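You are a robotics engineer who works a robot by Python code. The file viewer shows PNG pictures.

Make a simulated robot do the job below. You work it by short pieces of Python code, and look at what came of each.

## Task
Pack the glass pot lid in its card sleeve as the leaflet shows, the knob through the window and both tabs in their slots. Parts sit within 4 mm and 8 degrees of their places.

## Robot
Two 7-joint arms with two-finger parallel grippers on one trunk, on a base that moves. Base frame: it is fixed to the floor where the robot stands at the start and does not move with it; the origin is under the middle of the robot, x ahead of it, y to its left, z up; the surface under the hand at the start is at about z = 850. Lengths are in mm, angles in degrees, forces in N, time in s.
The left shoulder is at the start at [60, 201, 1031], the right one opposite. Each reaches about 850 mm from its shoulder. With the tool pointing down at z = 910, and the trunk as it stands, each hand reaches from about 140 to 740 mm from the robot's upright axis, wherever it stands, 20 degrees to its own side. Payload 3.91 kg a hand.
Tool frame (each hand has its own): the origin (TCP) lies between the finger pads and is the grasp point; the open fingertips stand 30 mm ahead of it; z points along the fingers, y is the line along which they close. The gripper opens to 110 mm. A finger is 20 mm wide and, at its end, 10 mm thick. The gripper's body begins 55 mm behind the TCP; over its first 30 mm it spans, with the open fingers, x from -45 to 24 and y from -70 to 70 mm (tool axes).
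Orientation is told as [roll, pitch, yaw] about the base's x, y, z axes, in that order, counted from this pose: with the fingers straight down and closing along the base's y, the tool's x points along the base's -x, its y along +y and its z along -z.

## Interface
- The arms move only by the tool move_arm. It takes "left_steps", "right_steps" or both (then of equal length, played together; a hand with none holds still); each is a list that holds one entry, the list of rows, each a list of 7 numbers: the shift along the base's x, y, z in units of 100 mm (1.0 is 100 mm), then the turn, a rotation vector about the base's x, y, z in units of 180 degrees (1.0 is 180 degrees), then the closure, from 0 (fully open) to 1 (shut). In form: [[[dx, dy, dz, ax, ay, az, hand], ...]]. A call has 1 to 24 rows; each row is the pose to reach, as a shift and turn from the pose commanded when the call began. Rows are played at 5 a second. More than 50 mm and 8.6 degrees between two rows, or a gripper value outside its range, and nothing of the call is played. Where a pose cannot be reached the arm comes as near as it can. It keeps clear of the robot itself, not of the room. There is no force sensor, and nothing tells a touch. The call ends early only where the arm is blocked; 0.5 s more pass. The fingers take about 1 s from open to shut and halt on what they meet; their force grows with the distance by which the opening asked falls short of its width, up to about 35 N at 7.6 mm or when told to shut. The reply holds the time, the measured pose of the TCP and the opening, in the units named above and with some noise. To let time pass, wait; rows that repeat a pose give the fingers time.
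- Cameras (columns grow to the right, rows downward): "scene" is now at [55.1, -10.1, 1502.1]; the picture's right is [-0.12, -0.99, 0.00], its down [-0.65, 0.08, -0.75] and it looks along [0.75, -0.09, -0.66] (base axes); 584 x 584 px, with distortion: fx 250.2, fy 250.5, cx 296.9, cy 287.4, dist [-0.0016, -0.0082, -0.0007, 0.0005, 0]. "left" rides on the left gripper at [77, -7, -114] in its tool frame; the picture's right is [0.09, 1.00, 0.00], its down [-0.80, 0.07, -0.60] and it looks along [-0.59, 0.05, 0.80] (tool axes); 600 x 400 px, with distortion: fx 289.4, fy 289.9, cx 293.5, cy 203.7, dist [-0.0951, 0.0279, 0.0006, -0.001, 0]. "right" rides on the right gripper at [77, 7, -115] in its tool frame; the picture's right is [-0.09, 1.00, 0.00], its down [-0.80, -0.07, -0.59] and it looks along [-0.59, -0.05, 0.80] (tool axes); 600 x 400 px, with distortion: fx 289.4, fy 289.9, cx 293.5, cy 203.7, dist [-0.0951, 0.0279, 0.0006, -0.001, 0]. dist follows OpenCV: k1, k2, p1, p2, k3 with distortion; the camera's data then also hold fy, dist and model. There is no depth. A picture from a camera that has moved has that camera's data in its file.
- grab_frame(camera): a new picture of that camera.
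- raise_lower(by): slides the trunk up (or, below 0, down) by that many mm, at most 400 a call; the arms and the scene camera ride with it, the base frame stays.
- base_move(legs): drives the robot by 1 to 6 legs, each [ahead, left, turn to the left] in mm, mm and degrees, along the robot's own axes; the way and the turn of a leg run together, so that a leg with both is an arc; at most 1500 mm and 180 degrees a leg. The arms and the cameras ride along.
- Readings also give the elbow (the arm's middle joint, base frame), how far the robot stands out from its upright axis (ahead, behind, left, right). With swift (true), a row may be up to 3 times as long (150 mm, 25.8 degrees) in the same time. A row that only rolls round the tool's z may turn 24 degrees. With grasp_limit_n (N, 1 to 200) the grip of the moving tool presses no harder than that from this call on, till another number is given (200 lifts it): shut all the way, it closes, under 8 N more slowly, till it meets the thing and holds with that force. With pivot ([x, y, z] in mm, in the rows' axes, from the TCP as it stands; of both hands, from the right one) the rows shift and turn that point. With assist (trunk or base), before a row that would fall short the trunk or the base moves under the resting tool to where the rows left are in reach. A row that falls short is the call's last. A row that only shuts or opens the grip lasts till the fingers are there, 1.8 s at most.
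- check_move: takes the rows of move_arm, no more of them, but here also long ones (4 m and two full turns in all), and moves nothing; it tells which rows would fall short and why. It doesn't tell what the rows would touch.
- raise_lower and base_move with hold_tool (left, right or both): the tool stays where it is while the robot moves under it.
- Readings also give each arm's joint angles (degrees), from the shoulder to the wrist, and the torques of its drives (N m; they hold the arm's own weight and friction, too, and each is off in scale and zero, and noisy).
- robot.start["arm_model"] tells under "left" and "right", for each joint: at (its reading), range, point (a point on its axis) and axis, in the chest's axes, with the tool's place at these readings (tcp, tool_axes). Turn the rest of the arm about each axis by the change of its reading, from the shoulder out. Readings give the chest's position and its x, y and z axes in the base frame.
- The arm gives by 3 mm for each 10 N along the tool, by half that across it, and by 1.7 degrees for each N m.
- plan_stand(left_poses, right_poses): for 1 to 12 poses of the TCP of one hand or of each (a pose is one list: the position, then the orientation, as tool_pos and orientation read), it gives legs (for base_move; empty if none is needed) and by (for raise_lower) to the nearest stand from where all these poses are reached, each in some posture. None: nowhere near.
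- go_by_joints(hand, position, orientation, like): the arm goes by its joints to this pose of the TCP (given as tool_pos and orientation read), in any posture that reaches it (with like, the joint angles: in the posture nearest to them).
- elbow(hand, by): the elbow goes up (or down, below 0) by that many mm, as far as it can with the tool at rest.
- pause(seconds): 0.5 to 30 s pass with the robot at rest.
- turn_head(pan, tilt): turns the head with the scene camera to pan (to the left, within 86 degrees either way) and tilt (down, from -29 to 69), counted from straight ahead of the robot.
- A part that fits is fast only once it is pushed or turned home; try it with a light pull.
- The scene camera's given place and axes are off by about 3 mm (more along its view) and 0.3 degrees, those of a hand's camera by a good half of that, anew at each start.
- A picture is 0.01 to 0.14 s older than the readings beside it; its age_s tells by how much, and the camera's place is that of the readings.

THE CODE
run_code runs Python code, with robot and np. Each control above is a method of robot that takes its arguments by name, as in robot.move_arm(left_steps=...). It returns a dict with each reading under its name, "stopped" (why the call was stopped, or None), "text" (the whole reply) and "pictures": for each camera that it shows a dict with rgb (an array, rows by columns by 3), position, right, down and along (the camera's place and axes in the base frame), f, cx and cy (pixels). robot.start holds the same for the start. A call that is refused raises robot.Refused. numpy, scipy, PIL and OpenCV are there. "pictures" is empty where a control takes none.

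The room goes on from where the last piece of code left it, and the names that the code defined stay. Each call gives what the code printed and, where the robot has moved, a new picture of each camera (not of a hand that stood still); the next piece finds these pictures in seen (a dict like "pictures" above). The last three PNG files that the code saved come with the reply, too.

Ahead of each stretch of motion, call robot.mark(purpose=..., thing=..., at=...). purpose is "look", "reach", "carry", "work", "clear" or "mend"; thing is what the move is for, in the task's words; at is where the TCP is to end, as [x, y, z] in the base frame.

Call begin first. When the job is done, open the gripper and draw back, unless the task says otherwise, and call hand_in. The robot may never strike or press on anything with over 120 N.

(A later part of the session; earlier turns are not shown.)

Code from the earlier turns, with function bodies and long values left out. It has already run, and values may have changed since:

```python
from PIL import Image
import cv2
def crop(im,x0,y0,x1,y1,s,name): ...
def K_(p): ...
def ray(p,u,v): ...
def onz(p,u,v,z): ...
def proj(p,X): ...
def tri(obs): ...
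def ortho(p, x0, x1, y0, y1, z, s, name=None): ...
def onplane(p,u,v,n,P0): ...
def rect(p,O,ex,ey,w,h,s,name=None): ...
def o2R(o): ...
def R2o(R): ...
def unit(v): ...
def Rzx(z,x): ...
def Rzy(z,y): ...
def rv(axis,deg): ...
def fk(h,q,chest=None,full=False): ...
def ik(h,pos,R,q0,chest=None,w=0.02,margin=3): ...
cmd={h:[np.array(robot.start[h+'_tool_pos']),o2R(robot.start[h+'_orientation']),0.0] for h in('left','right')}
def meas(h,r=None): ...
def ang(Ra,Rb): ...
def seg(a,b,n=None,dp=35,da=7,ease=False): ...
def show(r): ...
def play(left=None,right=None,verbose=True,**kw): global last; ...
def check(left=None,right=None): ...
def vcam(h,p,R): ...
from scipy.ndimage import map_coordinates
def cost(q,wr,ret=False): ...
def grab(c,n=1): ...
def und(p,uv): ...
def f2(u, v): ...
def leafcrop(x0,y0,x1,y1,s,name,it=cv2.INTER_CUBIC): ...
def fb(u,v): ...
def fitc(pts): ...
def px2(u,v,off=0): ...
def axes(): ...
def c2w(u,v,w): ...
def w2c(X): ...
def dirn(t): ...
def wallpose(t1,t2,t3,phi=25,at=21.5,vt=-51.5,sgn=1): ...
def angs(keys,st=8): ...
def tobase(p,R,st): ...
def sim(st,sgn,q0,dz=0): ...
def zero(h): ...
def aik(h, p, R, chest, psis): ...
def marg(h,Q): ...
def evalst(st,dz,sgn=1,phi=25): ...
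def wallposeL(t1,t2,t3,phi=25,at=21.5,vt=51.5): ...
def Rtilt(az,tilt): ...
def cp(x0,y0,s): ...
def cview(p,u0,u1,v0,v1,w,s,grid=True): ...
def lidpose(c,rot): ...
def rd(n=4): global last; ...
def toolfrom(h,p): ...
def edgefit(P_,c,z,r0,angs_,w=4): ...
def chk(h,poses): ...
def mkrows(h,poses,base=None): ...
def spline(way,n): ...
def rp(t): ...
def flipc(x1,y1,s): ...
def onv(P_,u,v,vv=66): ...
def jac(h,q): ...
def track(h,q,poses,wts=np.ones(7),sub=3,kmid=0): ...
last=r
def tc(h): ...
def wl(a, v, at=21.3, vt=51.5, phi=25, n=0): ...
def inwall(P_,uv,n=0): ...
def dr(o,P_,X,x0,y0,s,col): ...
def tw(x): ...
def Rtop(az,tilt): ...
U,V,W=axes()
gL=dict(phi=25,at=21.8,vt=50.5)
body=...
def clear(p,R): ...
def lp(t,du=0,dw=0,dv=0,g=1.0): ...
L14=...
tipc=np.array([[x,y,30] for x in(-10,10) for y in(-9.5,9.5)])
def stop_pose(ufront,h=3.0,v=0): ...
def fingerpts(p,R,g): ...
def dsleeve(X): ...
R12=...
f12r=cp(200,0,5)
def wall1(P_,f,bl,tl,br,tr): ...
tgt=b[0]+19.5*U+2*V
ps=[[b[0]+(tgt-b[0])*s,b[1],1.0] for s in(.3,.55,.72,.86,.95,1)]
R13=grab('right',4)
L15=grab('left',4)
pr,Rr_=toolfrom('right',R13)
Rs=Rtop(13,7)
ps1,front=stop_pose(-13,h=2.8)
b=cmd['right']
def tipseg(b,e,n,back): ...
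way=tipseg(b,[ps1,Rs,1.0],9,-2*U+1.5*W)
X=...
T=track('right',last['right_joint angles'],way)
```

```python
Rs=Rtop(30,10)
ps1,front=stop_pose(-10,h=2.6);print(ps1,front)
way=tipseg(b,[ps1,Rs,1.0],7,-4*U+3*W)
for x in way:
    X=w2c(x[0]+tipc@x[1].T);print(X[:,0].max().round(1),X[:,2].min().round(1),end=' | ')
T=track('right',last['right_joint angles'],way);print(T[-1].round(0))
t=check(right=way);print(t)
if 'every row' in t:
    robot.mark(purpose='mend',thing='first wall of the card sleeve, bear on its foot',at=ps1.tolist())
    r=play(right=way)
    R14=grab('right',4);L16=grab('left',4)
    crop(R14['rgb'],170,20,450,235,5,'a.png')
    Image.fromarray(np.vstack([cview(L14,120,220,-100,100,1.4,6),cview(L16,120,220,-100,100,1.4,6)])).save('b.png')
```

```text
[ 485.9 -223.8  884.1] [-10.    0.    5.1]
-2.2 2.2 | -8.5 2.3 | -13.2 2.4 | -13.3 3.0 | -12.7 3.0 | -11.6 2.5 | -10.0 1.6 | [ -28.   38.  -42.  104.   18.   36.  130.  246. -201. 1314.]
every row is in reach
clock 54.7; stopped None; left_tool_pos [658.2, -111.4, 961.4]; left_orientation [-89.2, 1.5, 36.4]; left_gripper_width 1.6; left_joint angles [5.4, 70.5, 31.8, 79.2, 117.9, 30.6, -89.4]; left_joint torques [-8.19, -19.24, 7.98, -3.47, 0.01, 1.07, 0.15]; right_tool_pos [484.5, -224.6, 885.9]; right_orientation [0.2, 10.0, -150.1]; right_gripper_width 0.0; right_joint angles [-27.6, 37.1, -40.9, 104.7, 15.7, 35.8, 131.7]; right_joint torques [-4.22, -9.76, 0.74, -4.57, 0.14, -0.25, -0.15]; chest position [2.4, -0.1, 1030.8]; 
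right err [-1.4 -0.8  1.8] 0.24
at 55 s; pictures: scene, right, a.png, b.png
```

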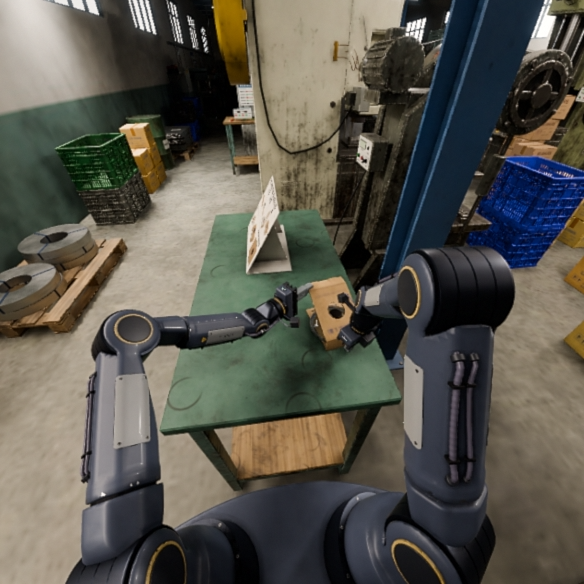

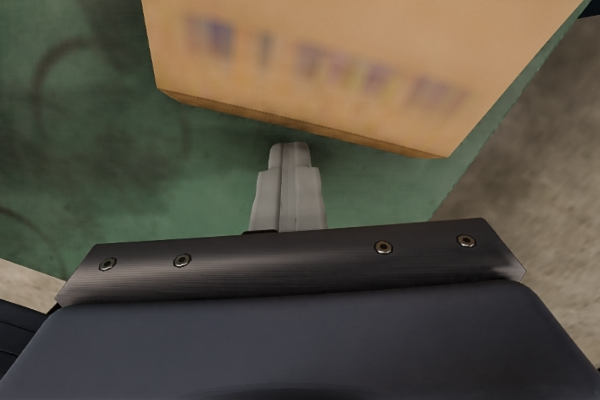

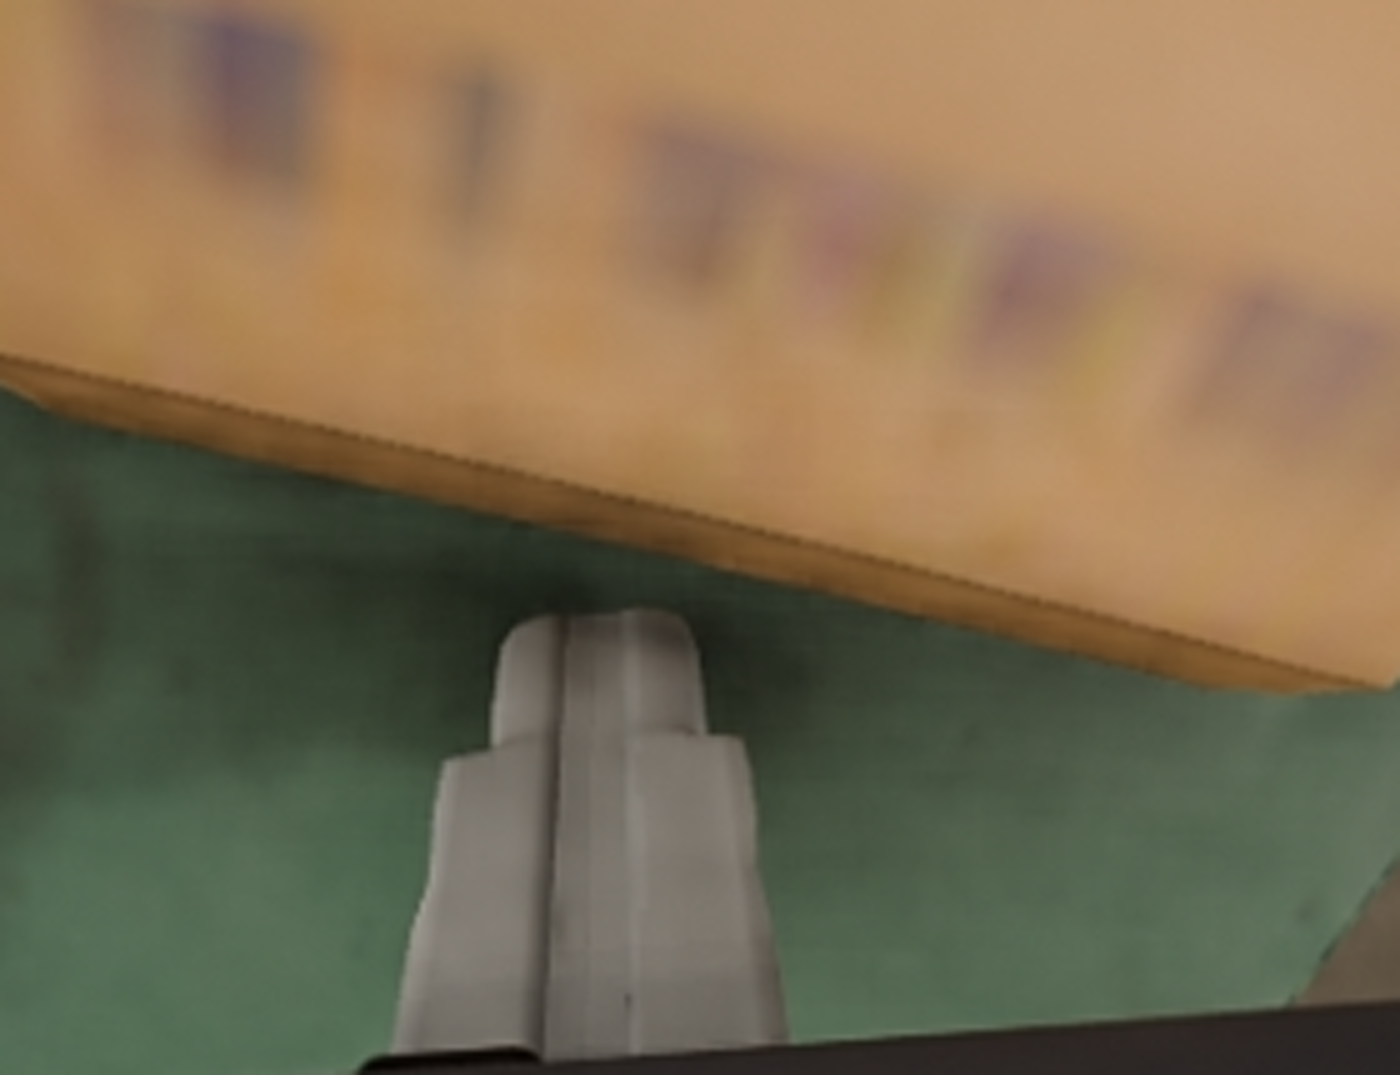

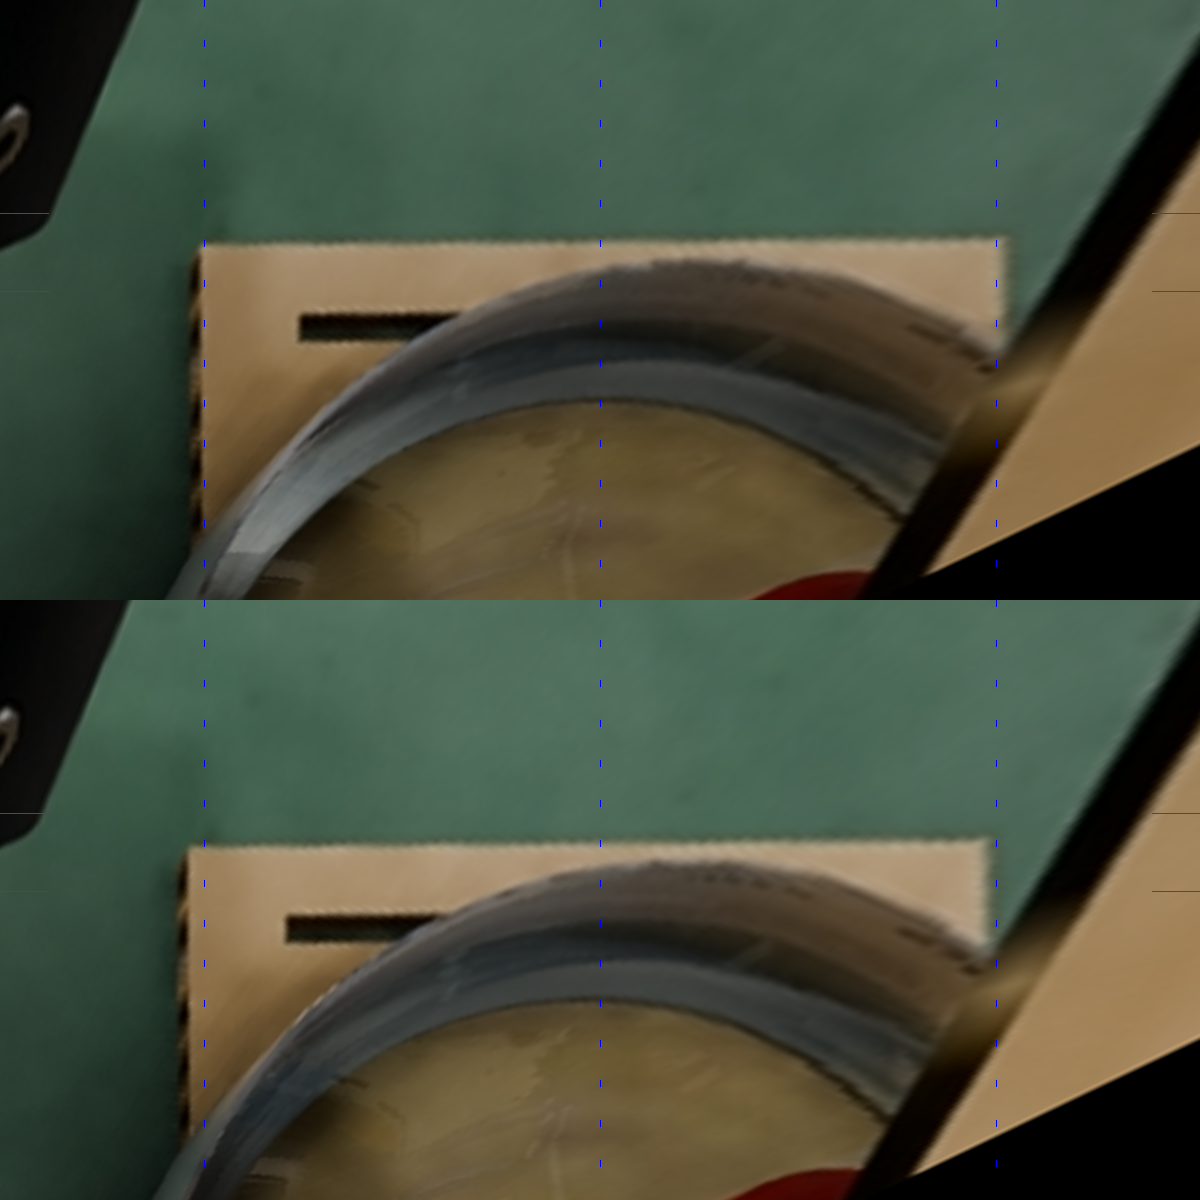

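```python
f14=cp(170,20,5)
wall1(R14,lambda u,v:(u,v),(181,101.5),(157.5,88),(423,158.5),(447.5,157))
pr,Rr_=toolfrom('right',R14);print(w2c(pr+np.array([[10,5,30],[-10,5,30]])@Rr_.T))
b=cmd['right'];tgt=b[0]+13*U-0.8*W
robot.mark(purpose='work',thing='stand the sleeve\'s first wall upright and steady it',at=tgt.tolist())
ps=[[b[0]+(tgt-b[0])*s,b[1],1.0] for s in(.25,.45,.62,.78,.92,1)]
r=play(right=ps)
R15=grab('right',4);L17=grab('left',4)
crop(R15['rgb'],130,40,470,235,4,'a.png')
Image.fromarray(np.vstack([cview(L16,120,220,-100,100,1.4,6),cview(L17,120,220,-100,100,1.4,6)])).save('b.png')
```

```text
BL [-8.3 73.  -0.9] BR [ -7.3 -69.   -0.9] TL [ 1.6 73.  29.8] TR [  1.2 -69.   22.5]
at w=35 [ 2.5 70.7 35. ] [  3.3 -61.4  35. ]
[[-14.5   2.8   5.6]
 [-33.2  -3.4   2.1]]
clock 56.2; stopped None; left_tool_pos [660.6, -111.6, 962.0]; left_orientation [-89.4, 1.5, 36.9]; left_gripper_width 1.6; left_joint angles [5.4, 70.4, 31.7, 79.1, 118.5, 30.6, -89.8]; left_joint torques [-10.24, -17.74, 7.9, -1.57, -0.28, 0.86, 0.11]; right_tool_pos [496.7, -223.4, 884.9]; right_orientation [0.0, 9.5, -150.1]; right_gripper_width 0.0; right_joint angles [-26.9, 39.0, -40.5, 101.8, 16.1, 37.7, 132.2]; right_joint torques [-5.27, -10.61, 1.06, -7.05, 0.44, -1.07, -0.12]; chest position [2.0, -0.0, 1030.8]; 
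right err [-2.  -2.2  1.6] 0.51
at 56 s; pictures: scene, right, a.png, b.png
```

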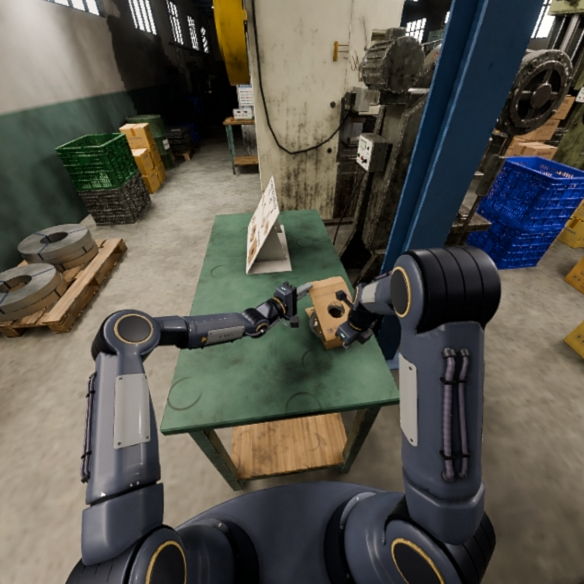

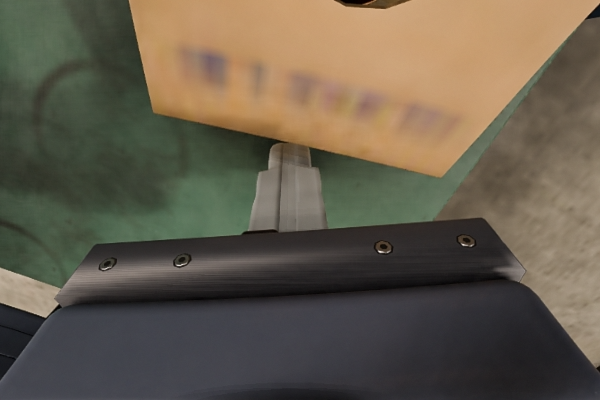

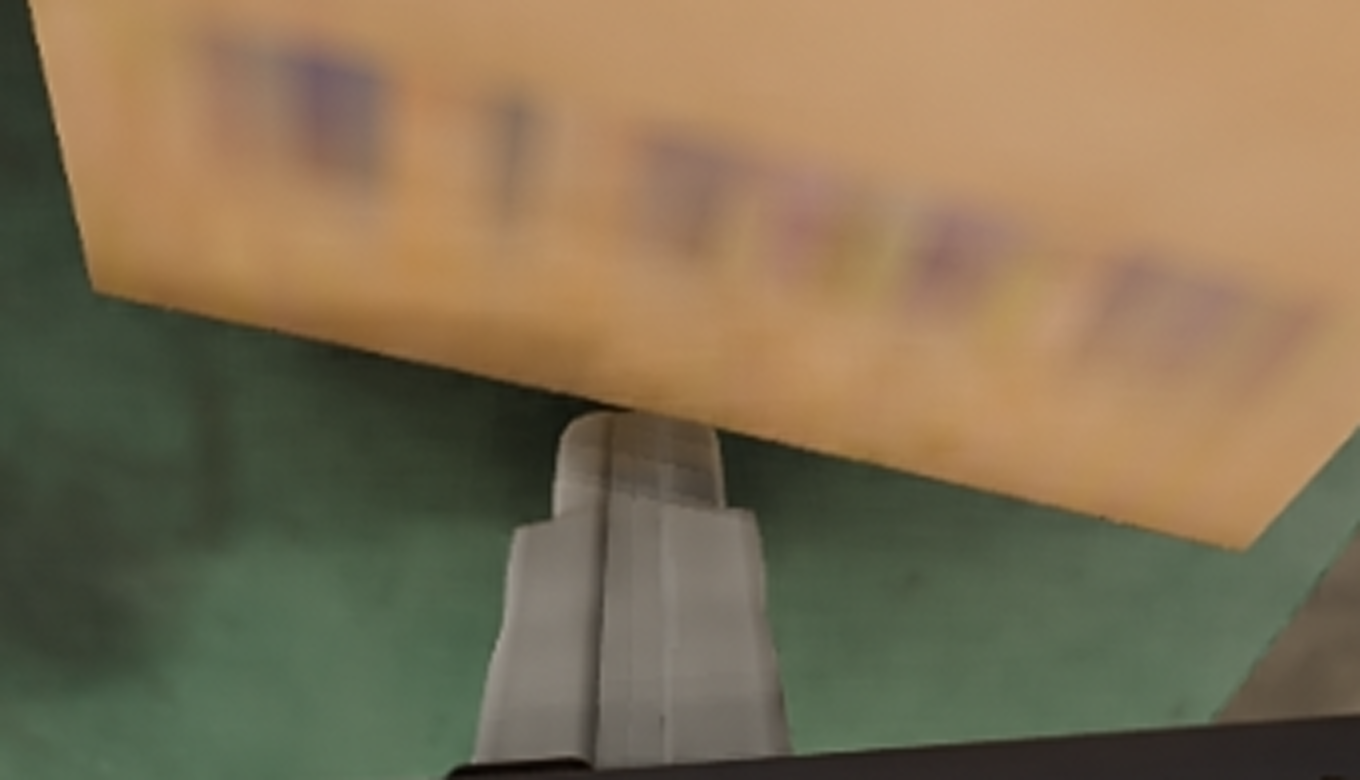

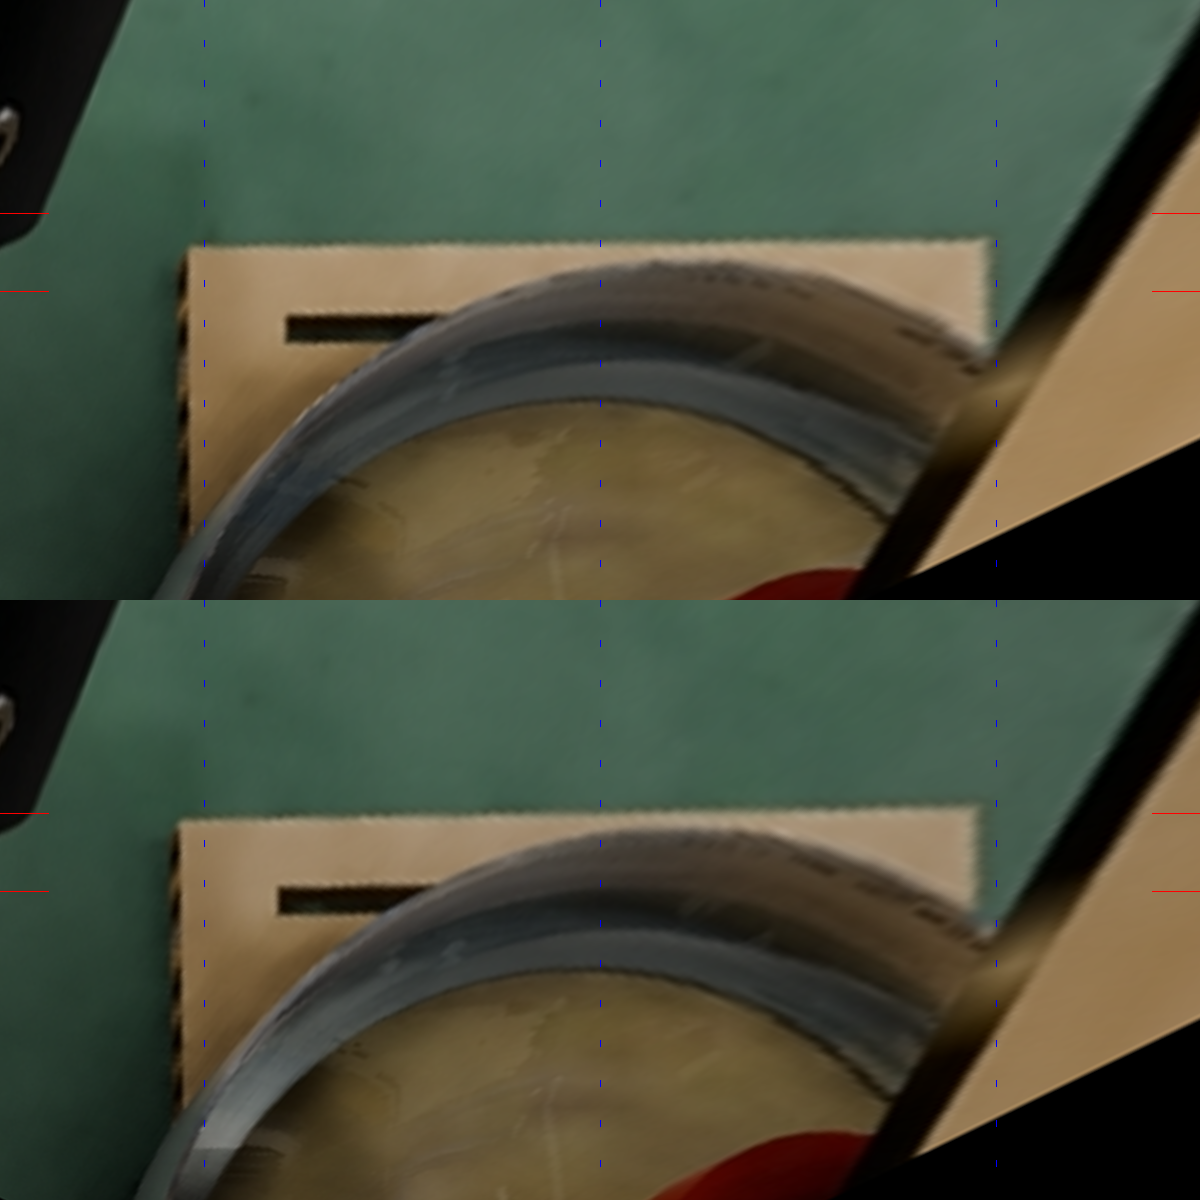

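```python
def wl(a,v,n=0):
    f=np.radians(25);at,vt=gL['at'],gL['vt'];return np.array([-np.cos(f)*(a-at)-np.sin(f)*(v-vt),n,30+np.sin(f)*(a-at)-np.cos(f)*(v-vt)])
for nm,Lx,su in(('L14',L14,165.4),('L16',L16,165.2),('L17',L17,170.2)):
    p,R=toolfrom('left',Lx);H3=w2c(p+R@wl(0,0));H1=su-171.2
    d=np.array([H3[0]-H1,H3[2]]);D=np.linalg.norm(d);L1_,L2_=34.3,171.3
    al=np.degrees(np.arccos((L1_**2+D*D-L2_**2)/(2*L1_*D)));t1=180-np.degrees(np.arctan2(d[1],d[0]))-al
    print(nm,H3,'theta1',round(t1,1),w2c(p+R@wl(0,66)),w2c(p+R@wl(0,-66)))
p,R=meas('left');print('reading H3',w2c(p+R@wl(0,0)),'cmd',w2c(cmd['left'][0]+cmd['left'][1]@wl(0,0)))
print(w2c(onz(L17,*proj(L17,c2w(170,50,1.4))[0],852.6)))
```

```text
L14 [155.3   2.9 111.6] theta1 104.8 [155.4  68.9 111.6] [155.2 -63.1 111.5]
L16 [155.6   4.5 111. ] theta1 105.2 [155.7  70.5 111. ] [155.4 -61.5 111. ]
L17 [157.4   5.2 111.3] theta1 99.5 [157.1  71.2 111.2] [157.8 -60.7 111.3]
reading H3 [157.6   1.7 111.2] cmd [155.4   2.1 110.1]
[170.   50.    1.4]
at 56 s; pictures: none, as the robot has not moved
```

```python
A=angs([(90,64,28),(90,65,31),(90,71,55),(90,77,72),(90,82.5,81),(90,85.5,88),(90,87.3,90)],6)[1:]
n=len(A);ps=[lp(t,du=-5*min(1,(i+1)/(0.6*n))) for i,t in enumerate(A)]
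T=track('left',last['left_joint angles'],ps);print(n,T[-1],T[:,9].min(),marg('left',T[:,:7]).min(),T[:,5].min(),min(clear(x[0],x[1]) for x in ps))
t=check(left=ps);print(t)
if 'every row' in t:
    robot.mark(purpose='work',thing='fold the window panel over the knob and the tab wall down to the slots',at=ps[-1][0].tolist())
    r=play(left=ps);print(r['left_elbow'])
    L18=grab('left',6);R16=grab('right',3);S16=grab('scene',4)
    crop(L18['rgb'],200,30,400,240,6,'a.png')
    crop(S16['rgb'],270,265,390,365,9,'b.png')
```

```text
16 [ -10.2   73.9    0.4   54.6   61.    46.6   65.2  381.1  178.9 1138.7] 1110.2751696346875 44.05763671232482 12.17290764935929 12.86235381407721
every row is in reach
clock 59.8; stopped None; left_tool_pos [663.0, -108.6, 883.5]; left_orientation [-6.7, 64.9, 95.9]; left_gripper_width 1.6; left_joint angles [-9.8, 73.6, 1.5, 55.3, 60.6, 45.4, 64.7]; left_joint torques [-11.22, -20.14, 5.18, -4.18, 0.22, 1.27, -0.03]; right_tool_pos [497.5, -222.9, 884.4]; right_orientation [0.0, 9.6, -150.1]; right_gripper_width 0.0; right_joint angles [-26.8, 38.9, -40.5, 101.8, 16.2, 37.4, 132.1]; right_joint torques [-5.97, -10.53, 0.99, -6.34, 0.37, -0.82, -0.1]; chest position [2.5, -0.2, 1031.1]; 
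left err [ 0.7  2.3 -1.6] 0.54
[378.5, 184.1, 1140.3]
at 60 s; pictures: scene, left, a.png, b.png
```

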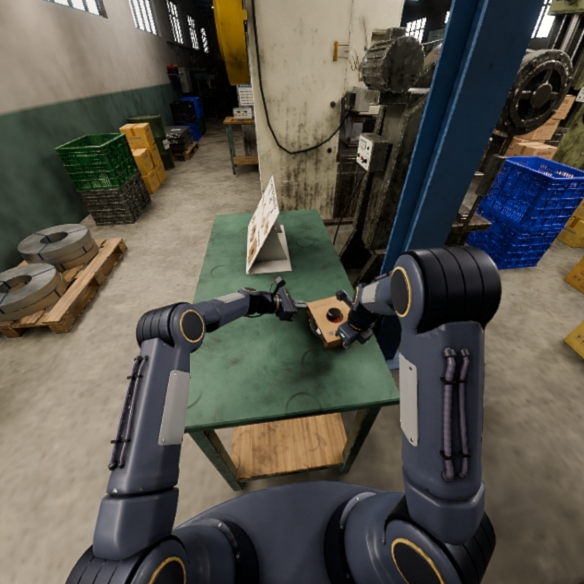

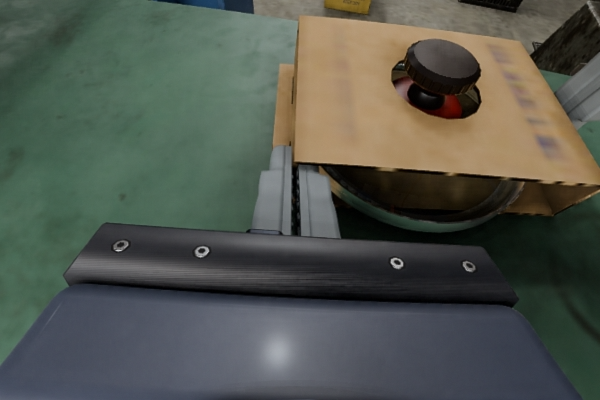

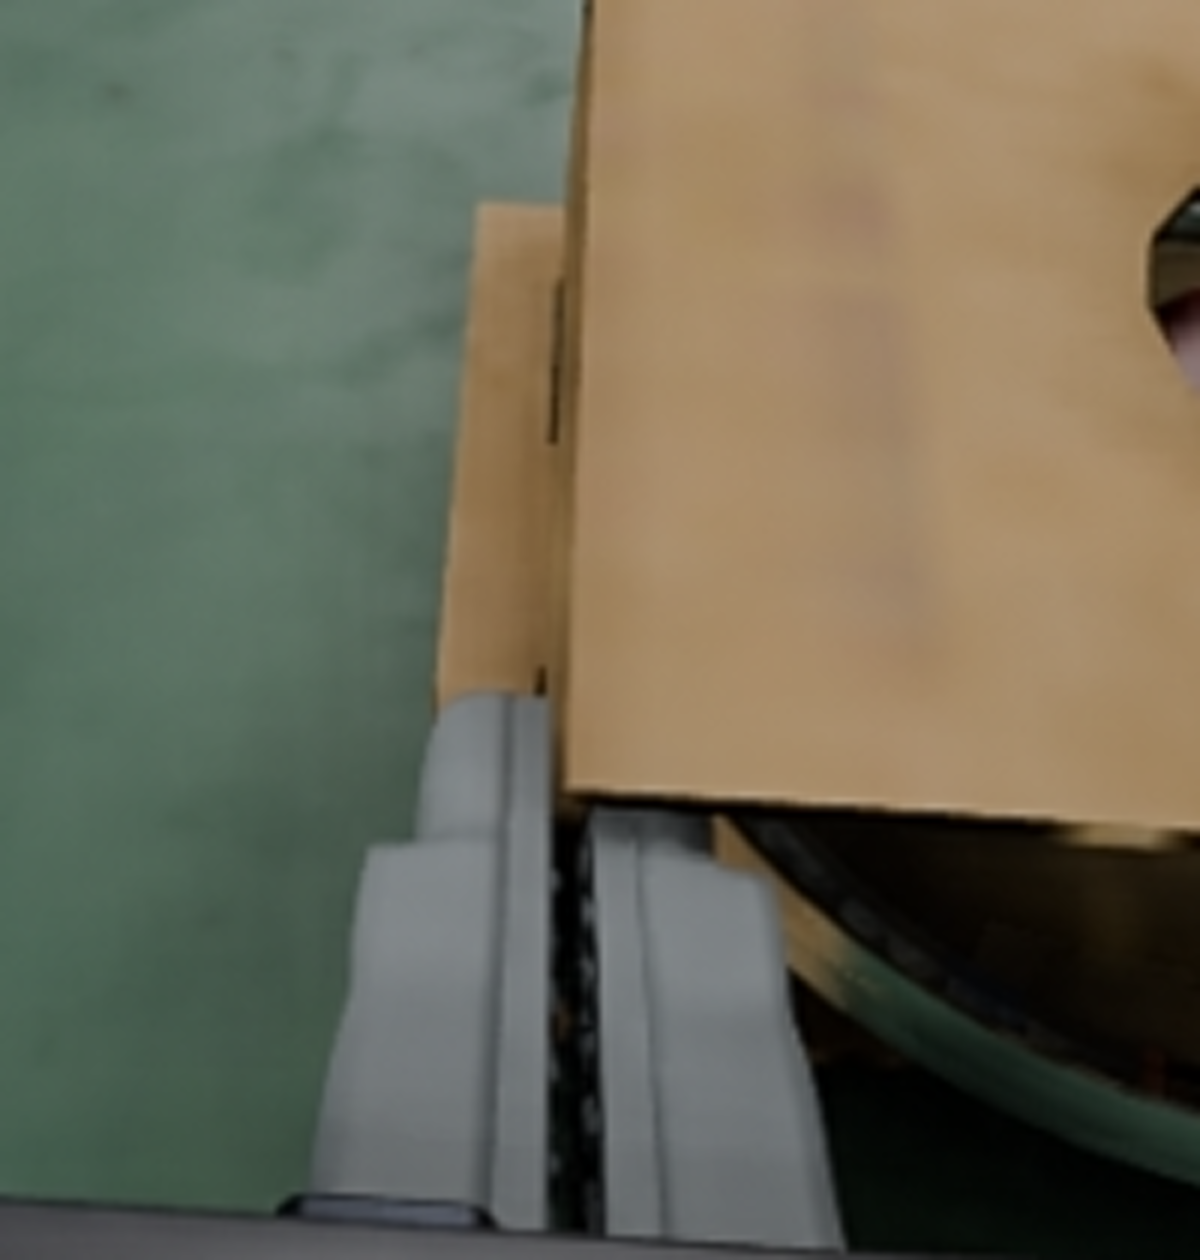

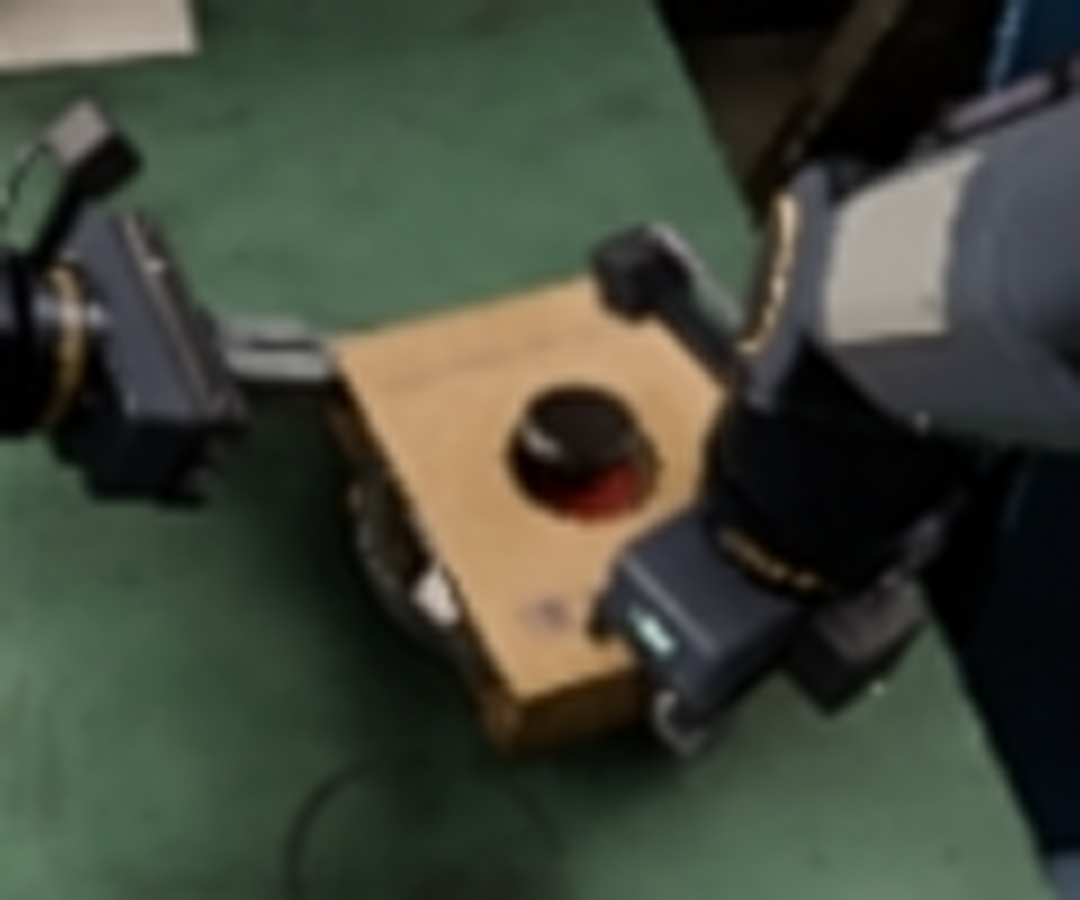

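```python
p,R=toolfrom('left',L18)
print('H3',w2c(p+R@wl(0,0)),'tab tips mid',w2c(p+R@wl(36.5,35)),w2c(p+R@wl(36.5,-35)),'outer',w2c(p+R@wl(36.5,-35,-1.4)),'wall dir',np.round(np.degrees(np.arctan2((R@(wl(1,0)-wl(0,0)))@U,-(R@(wl(1,0)-wl(0,0)))@W)),2),'cam',w2c(L18['position']))
pr_,Rr_=meas('left');print('reading H3',w2c(pr_+Rr_@wl(0,0)),'tip',w2c(pr_+Rr_@wl(36.5,0)))
o=rect(L18,c2w(195,40,1.4),-V,-U,120,40,12);Image.fromarray(np.clip(o*1.5,0,255).astype(np.uint8)).save('a.png')
def prof(P_,v0,v1,w=1.4,u0=163,u1=190):
    us=np.arange(u0,u1,.25);vs=np.arange(v0,v1,.5)
    X=np.array([c2w(u,v,w) for v in vs for u in us]);uv=proj(P_,X)
    g=map_coordinates(P_['f32'][...,0],[uv[:,1],uv[:,0]],order=3).reshape(len(vs),len(us)).mean(0);return us,g
us,g1=prof(L18,-42,-22);_,g2=prof(L18,-8,10)
print(np.c_[us,g1,g2][16:96:2].T)
crop(L18['rgb'],380,10,600,240,6,'b.png')
```

```text
H3 [170.8   6.5  42.9] tab tips mid [172.2  41.4   6.3] [172.9 -28.6   6.6] outer [174.3 -28.6   6.7] wall dir 2.8 cam [169.4 153.6 151.6]
reading H3 [169.3   4.3  41.5] tip [171.1   4.2   5. ]
[[167.  167.5 168.  168.5 169.  169.5 170.  170.5 171.  171.5 172.  172.5
  173.  173.5 174.  174.5 175.  175.5 176.  176.5 177.  177.5 178.  178.5
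  179.  179.5 180.  180.5 181.  181.5 182.  182.5 183.  183.5 184.  184.5
  185.  185.5 186.  186.5]
 [159.3 158.8 158.6 158.3 157.8 158.  160.1 155.8 135.  112.4 104.5 106.9
  106.   91.   76.4  87.9 114.3 131.2 135.8 135.4 135.2 136.6 138.9 140.8
  142.1 143.1 144.  144.4 144.4 144.8 145.2 145.8 146.5 146.4 145.2 143.9
  141.5 134.5 121.9 109.1]
 [160.7 160.2 159.7 159.6 159.7 159.7 156.5 144.1 128.7 122.8 124.6 126.
  124.8 124.7 127.3 129.1 128.8 128.3 128.8 130.1 132.1 134.8 136.8 137.7
  138.6 139.7 141.  142.3 143.2 143.7 144.4 145.  145.6 146.2 146.8 146.8
  135.8 111.2  91.6  84.8]]
at 60 s; pictures: a.png, b.png
```

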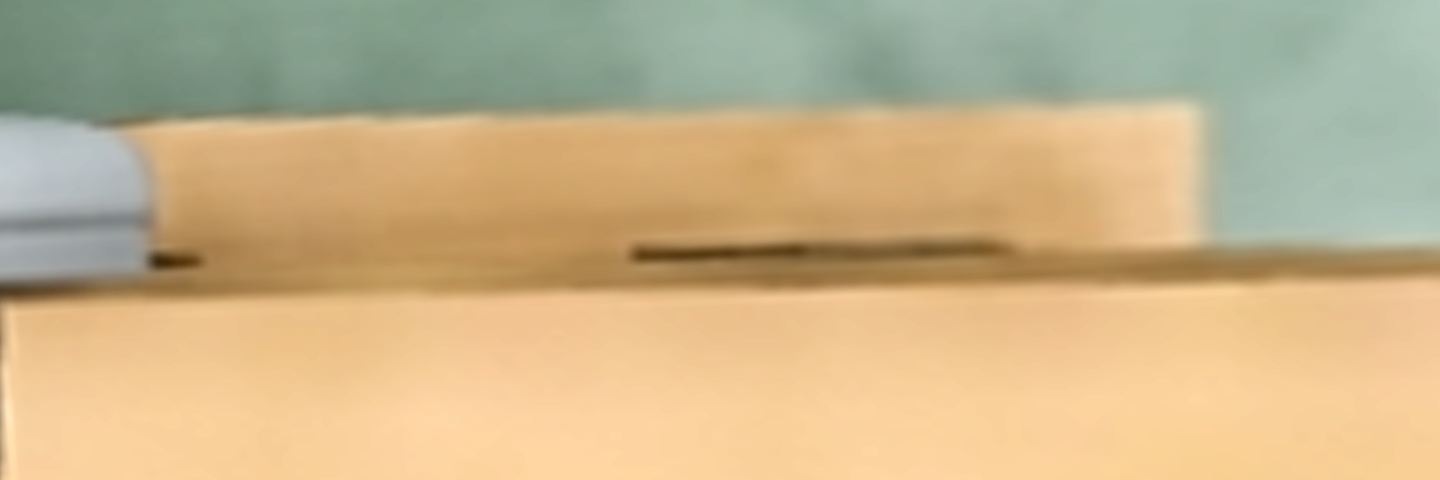

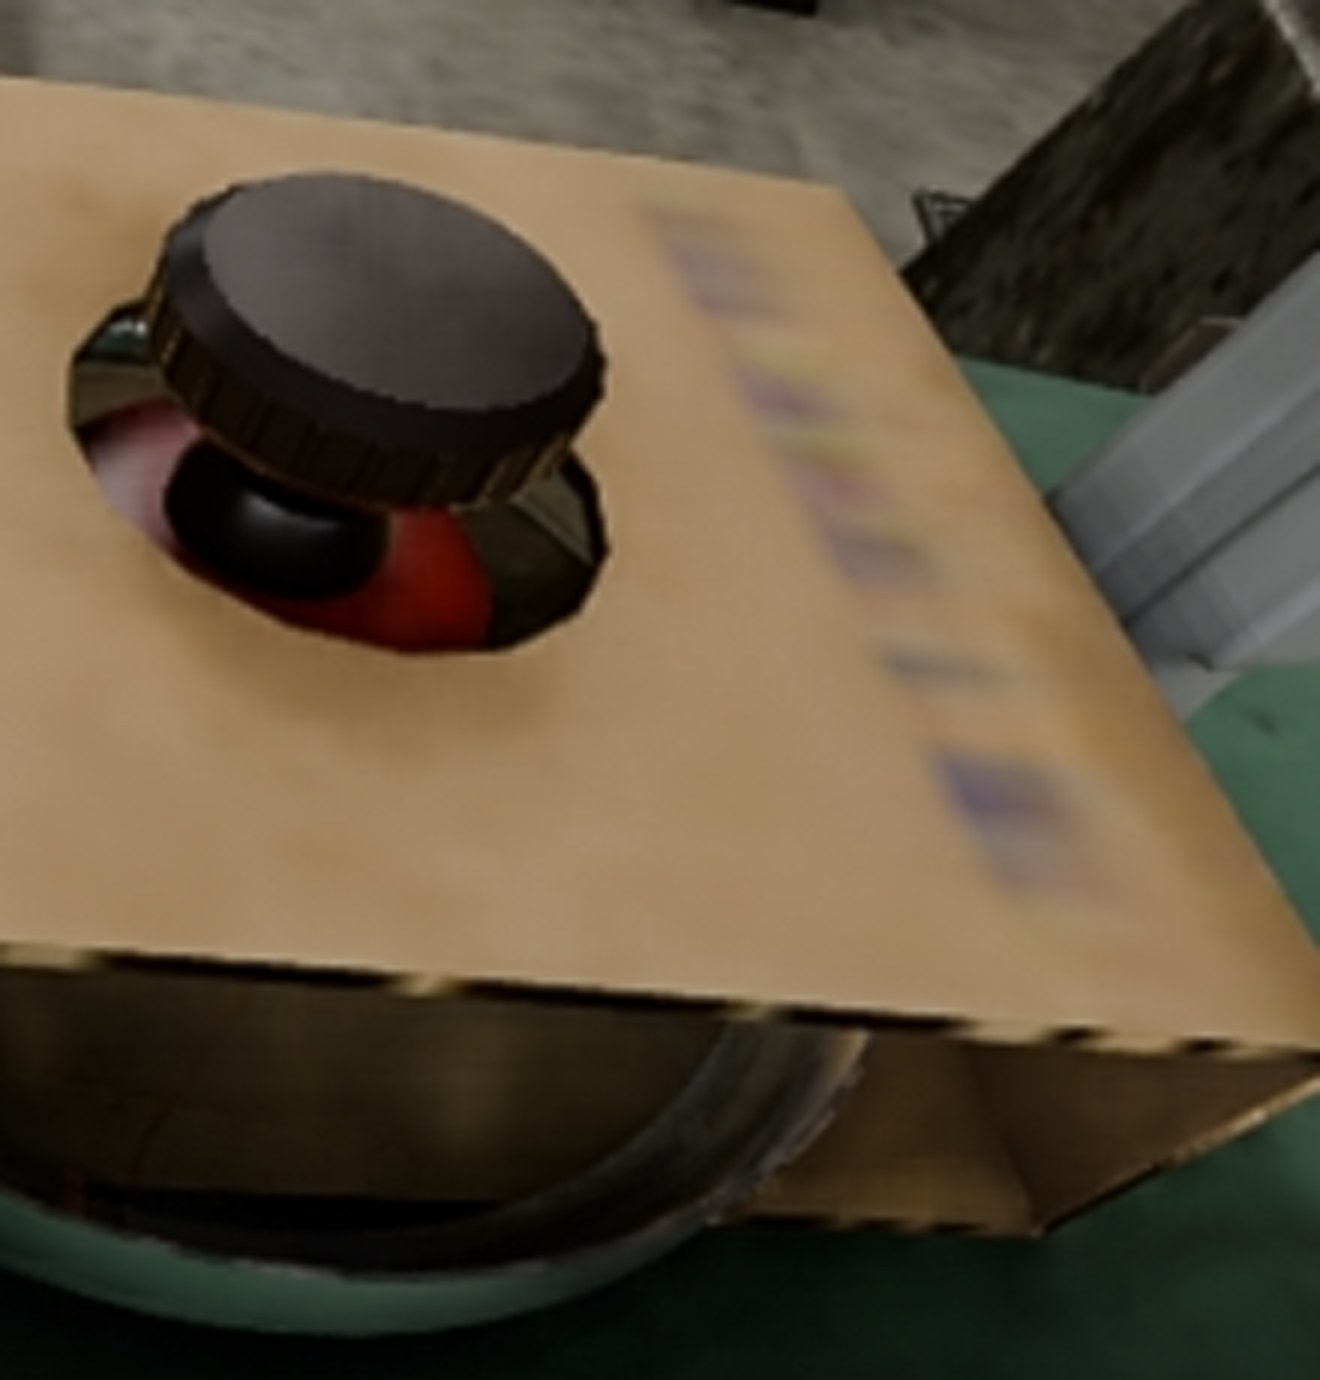

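```python
a=cmd['left'];H=a[0]+a[1]@wl(0,0)
def down(dz,rot,du=0):
    Rq=rv(V,-rot)   # positive: tab tip outward
    return [H+Rq@(a[0]-H)-dz*W+du*U,Rq@a[1],1.0]
x=down(0,1);print((x[0]+x[1]@wl(36.5,0)-(a[0]+a[1]@wl(36.5,0)))@U,clear(*down(8,.6)[:2]),(down(8,.6)[0]+body[:8]@down(8,.6)[1].T)[:,2].min()-850)
ps=[down(d,0.6*min(1,d/2.5),0.2) for d in(1.2,2.6,4,5.3,6.5,7.5)]
robot.mark(purpose='work',thing='press both tabs into their slots',at=ps[-1][0].tolist())
r=play(left=ps)
L19=grab('left',6)
pr_,Rr_=meas('left');print('reading H3',w2c(pr_+Rr_@wl(0,0)));p,R=toolfrom('left',L19);print('cam H3',w2c(p+R@wl(0,0)))
o=rect(L19,c2w(195,40,1.4),-V,-U,120,40,12);Image.fromarray(np.clip(o*1.5,0,255).astype(np.uint8)).save('a.png')
Image.fromarray(np.hstack([cv2.resize(np.clip(x['f32'][5:240,255:345]*1.4,0,255).astype(np.uint8),None,fx=6,fy=6,interpolation=cv2.INTER_CUBIC) for x in(L18,L19)])).save('b.png')
```

```text
0.6360438003310214 4.753777666548103 5.609876483277162
clock 61.3; stopped None; left_tool_pos [663.3, -109.3, 877.3]; left_orientation [-7.0, 64.9, 95.7]; left_gripper_width 1.6; left_joint angles [-9.4, 74.3, 1.8, 55.1, 60.8, 45.2, 63.9]; left_joint torques [-11.51, -18.44, 3.95, -3.01, -0.22, 1.16, -0.13]; right_tool_pos [497.6, -222.9, 884.4]; right_orientation [0.0, 9.6, -150.1]; right_gripper_width 0.0; right_joint angles [-26.9, 39.0, -40.5, 101.8, 16.2, 37.4, 132.1]; right_joint torques [-5.73, -10.84, 1.06, -6.2, 0.39, -0.79, -0.15]; chest position [2.5, -0.2, 1031.2]; 
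left err [ 0.7  1.5 -0.4] 0.68
reading H3 [169.6   3.5  35.3]
cam H3 [171.6   5.4  37.5]
at 61 s; pictures: scene, left, a.png, b.png
```

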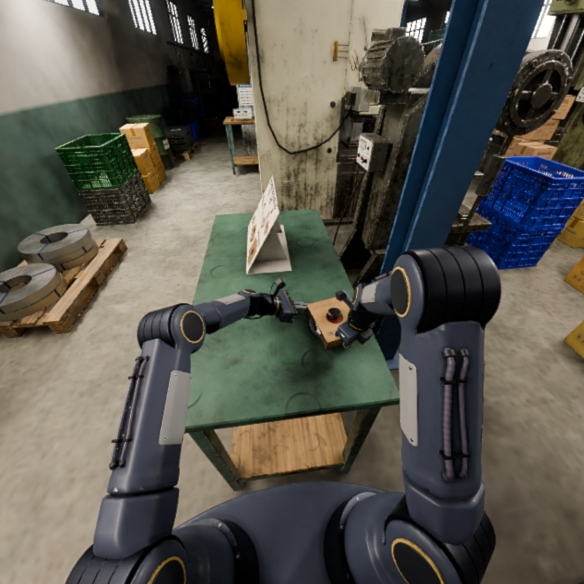

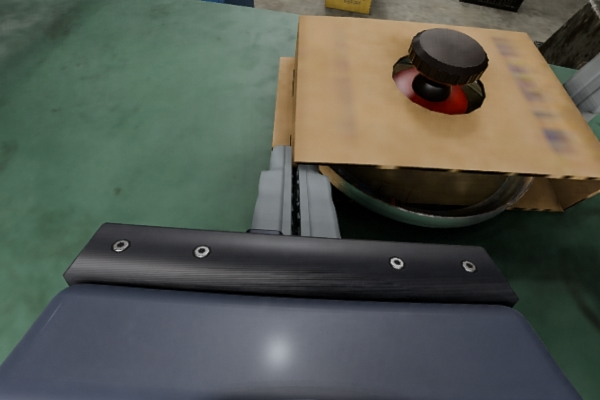

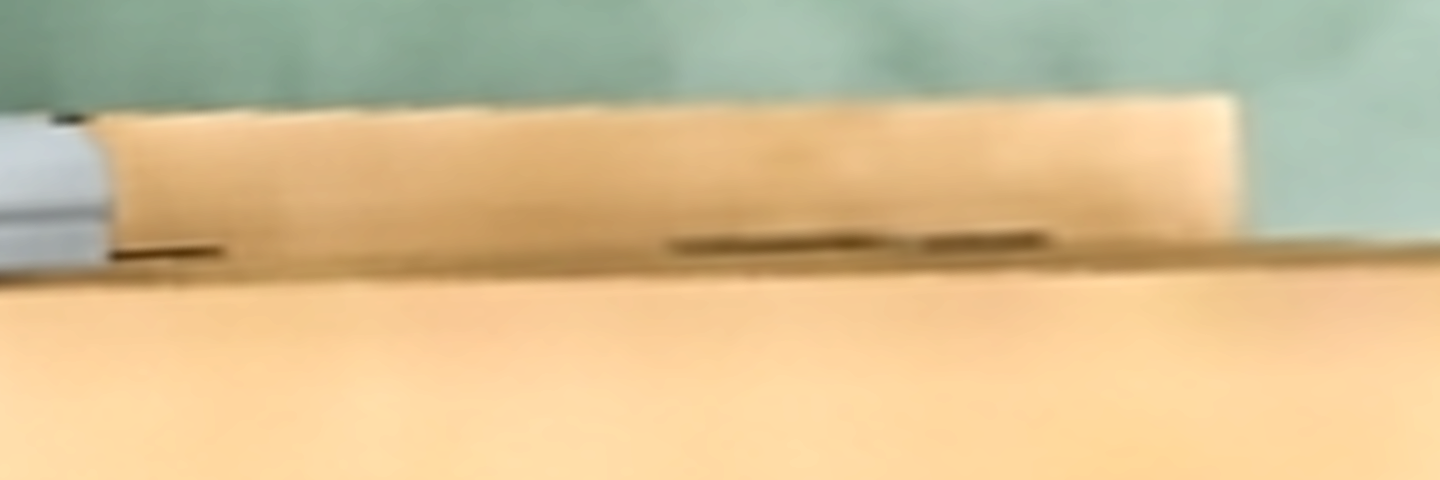

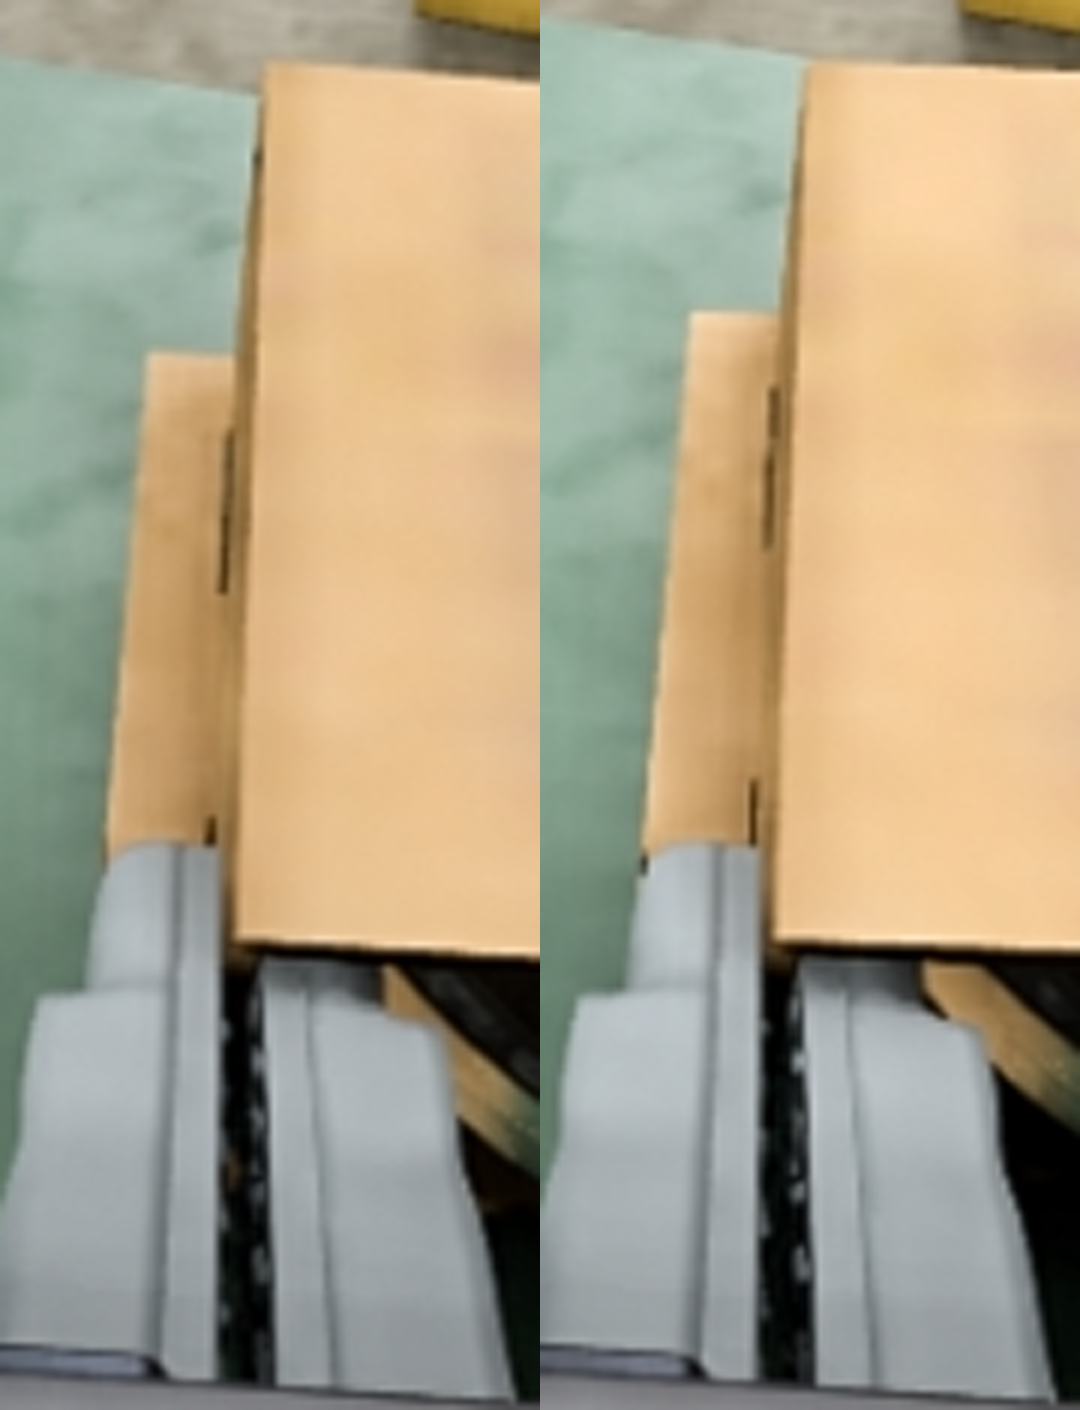

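```python
def vedge(P_,cols,r0,r1,ch=0):
    g=P_['f32'][r0:r1,cols[0]:cols[1]];g=(g[...,0]-g[...,1]).mean(1) if ch==1 else g[...,0].mean(1)
    d=np.abs(np.diff(g));i=d.argmax();j=np.arange(max(0,i-1),min(len(d),i+2));return r0+.5+(d[j]*j).sum()/d[j].sum()
def height(P_):
    cT=(302,308);cB=(283,289);cL=(300,306)
    rT=vedge(P_,cT,8,25,1);rB=vedge(P_,cB,45,72,1);rL=vedge(P_,cL,155,170)
    Cw=w2c(P_['position']);out=[]
    def sl(c,r):
        d=w2c(P_['position']+ray(P_,np.mean(c)-.5,r))-Cw;return d[1]/d[2]
    sT,sB,sL=sl(cT,rT),sl(cB,rB),sl(cL,rL)
    hT=132.4/(sT-sL);hB=hT*sT/sB
    return rT,rB,rL,'cam over top',hT,'top over base',hB-hT
with np.printoptions(precision=2):
    for x in(L18,L19): print([round(v,2) if not isinstance(v,str) else v for v in height(x)])
```

```text
[np.float64(15.32), np.float64(63.46), np.float64(161.77), 'cam over top', np.float64(111.18), 'top over base', np.float64(40.82)]
[np.float64(14.59), np.float64(56.47), np.float64(161.57), 'cam over top', np.float64(109.55), 'top over base', np.float64(34.58)]
at 61 s; pictures: none, as the robot has not moved
```

```python
def sideview(P_,vv,u0=-15,u1=195,w0=-10,w1=62,s=8,gain=1.6):
    o=rect(P_,c2w(u1,vv,w1),-U,-W,u1-u0,w1-w0,s);o=np.clip(o.astype(float)*gain,0,255).astype(np.uint8).copy()
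    for w in(1.4,35.7):
        y=int(round((w1-w)*s))
        for x in range(0,o.shape[1],60): cv2.line(o,(x,y),(x+8,y),(255,0,0),1)
    return o
for x in (L18,L19):
    Cw=w2c(x['position']);out=[]
    for c in (310,350,400,450,500,550,585):
        r0=int(155+(c-300)*0.05);rr=vedge(x,(c-3,c+3),r0,r0+18);out.append(w2c(onz(x,c-.5,rr,851.2+35.7))[:2])
    print(np.array(out).T)
    print('base edge',[w2c(onz(x,c-.5,vedge(x,(c-4,c+4),203,216),852.6))[:2] for c in (530,540,548)])
Image.fromarray(np.vstack([sideview(L18,70),sideview(L19,69)])).save('a.png')
```

```text
[[161.9 141.9 116.3  90.4  62.3  34.3  13. ]
 [ 66.1  66.3  66.4  68.8  66.9  69.3  67.5]]
base edge [array([18.4, 68.5]), array([11.3, 68.4]), array([ 5.8, 68.7])]
[[163.  143.9 119.5  94.   67.4  40.4  20.4]
 [ 69.1  68.6  68.1  67.6  67.2  68.8  68.2]]
base edge [array([24.2, 68.1]), array([17.5, 68.3]), array([11.4, 66.8])]
at 61 s; pictures: a.png
```

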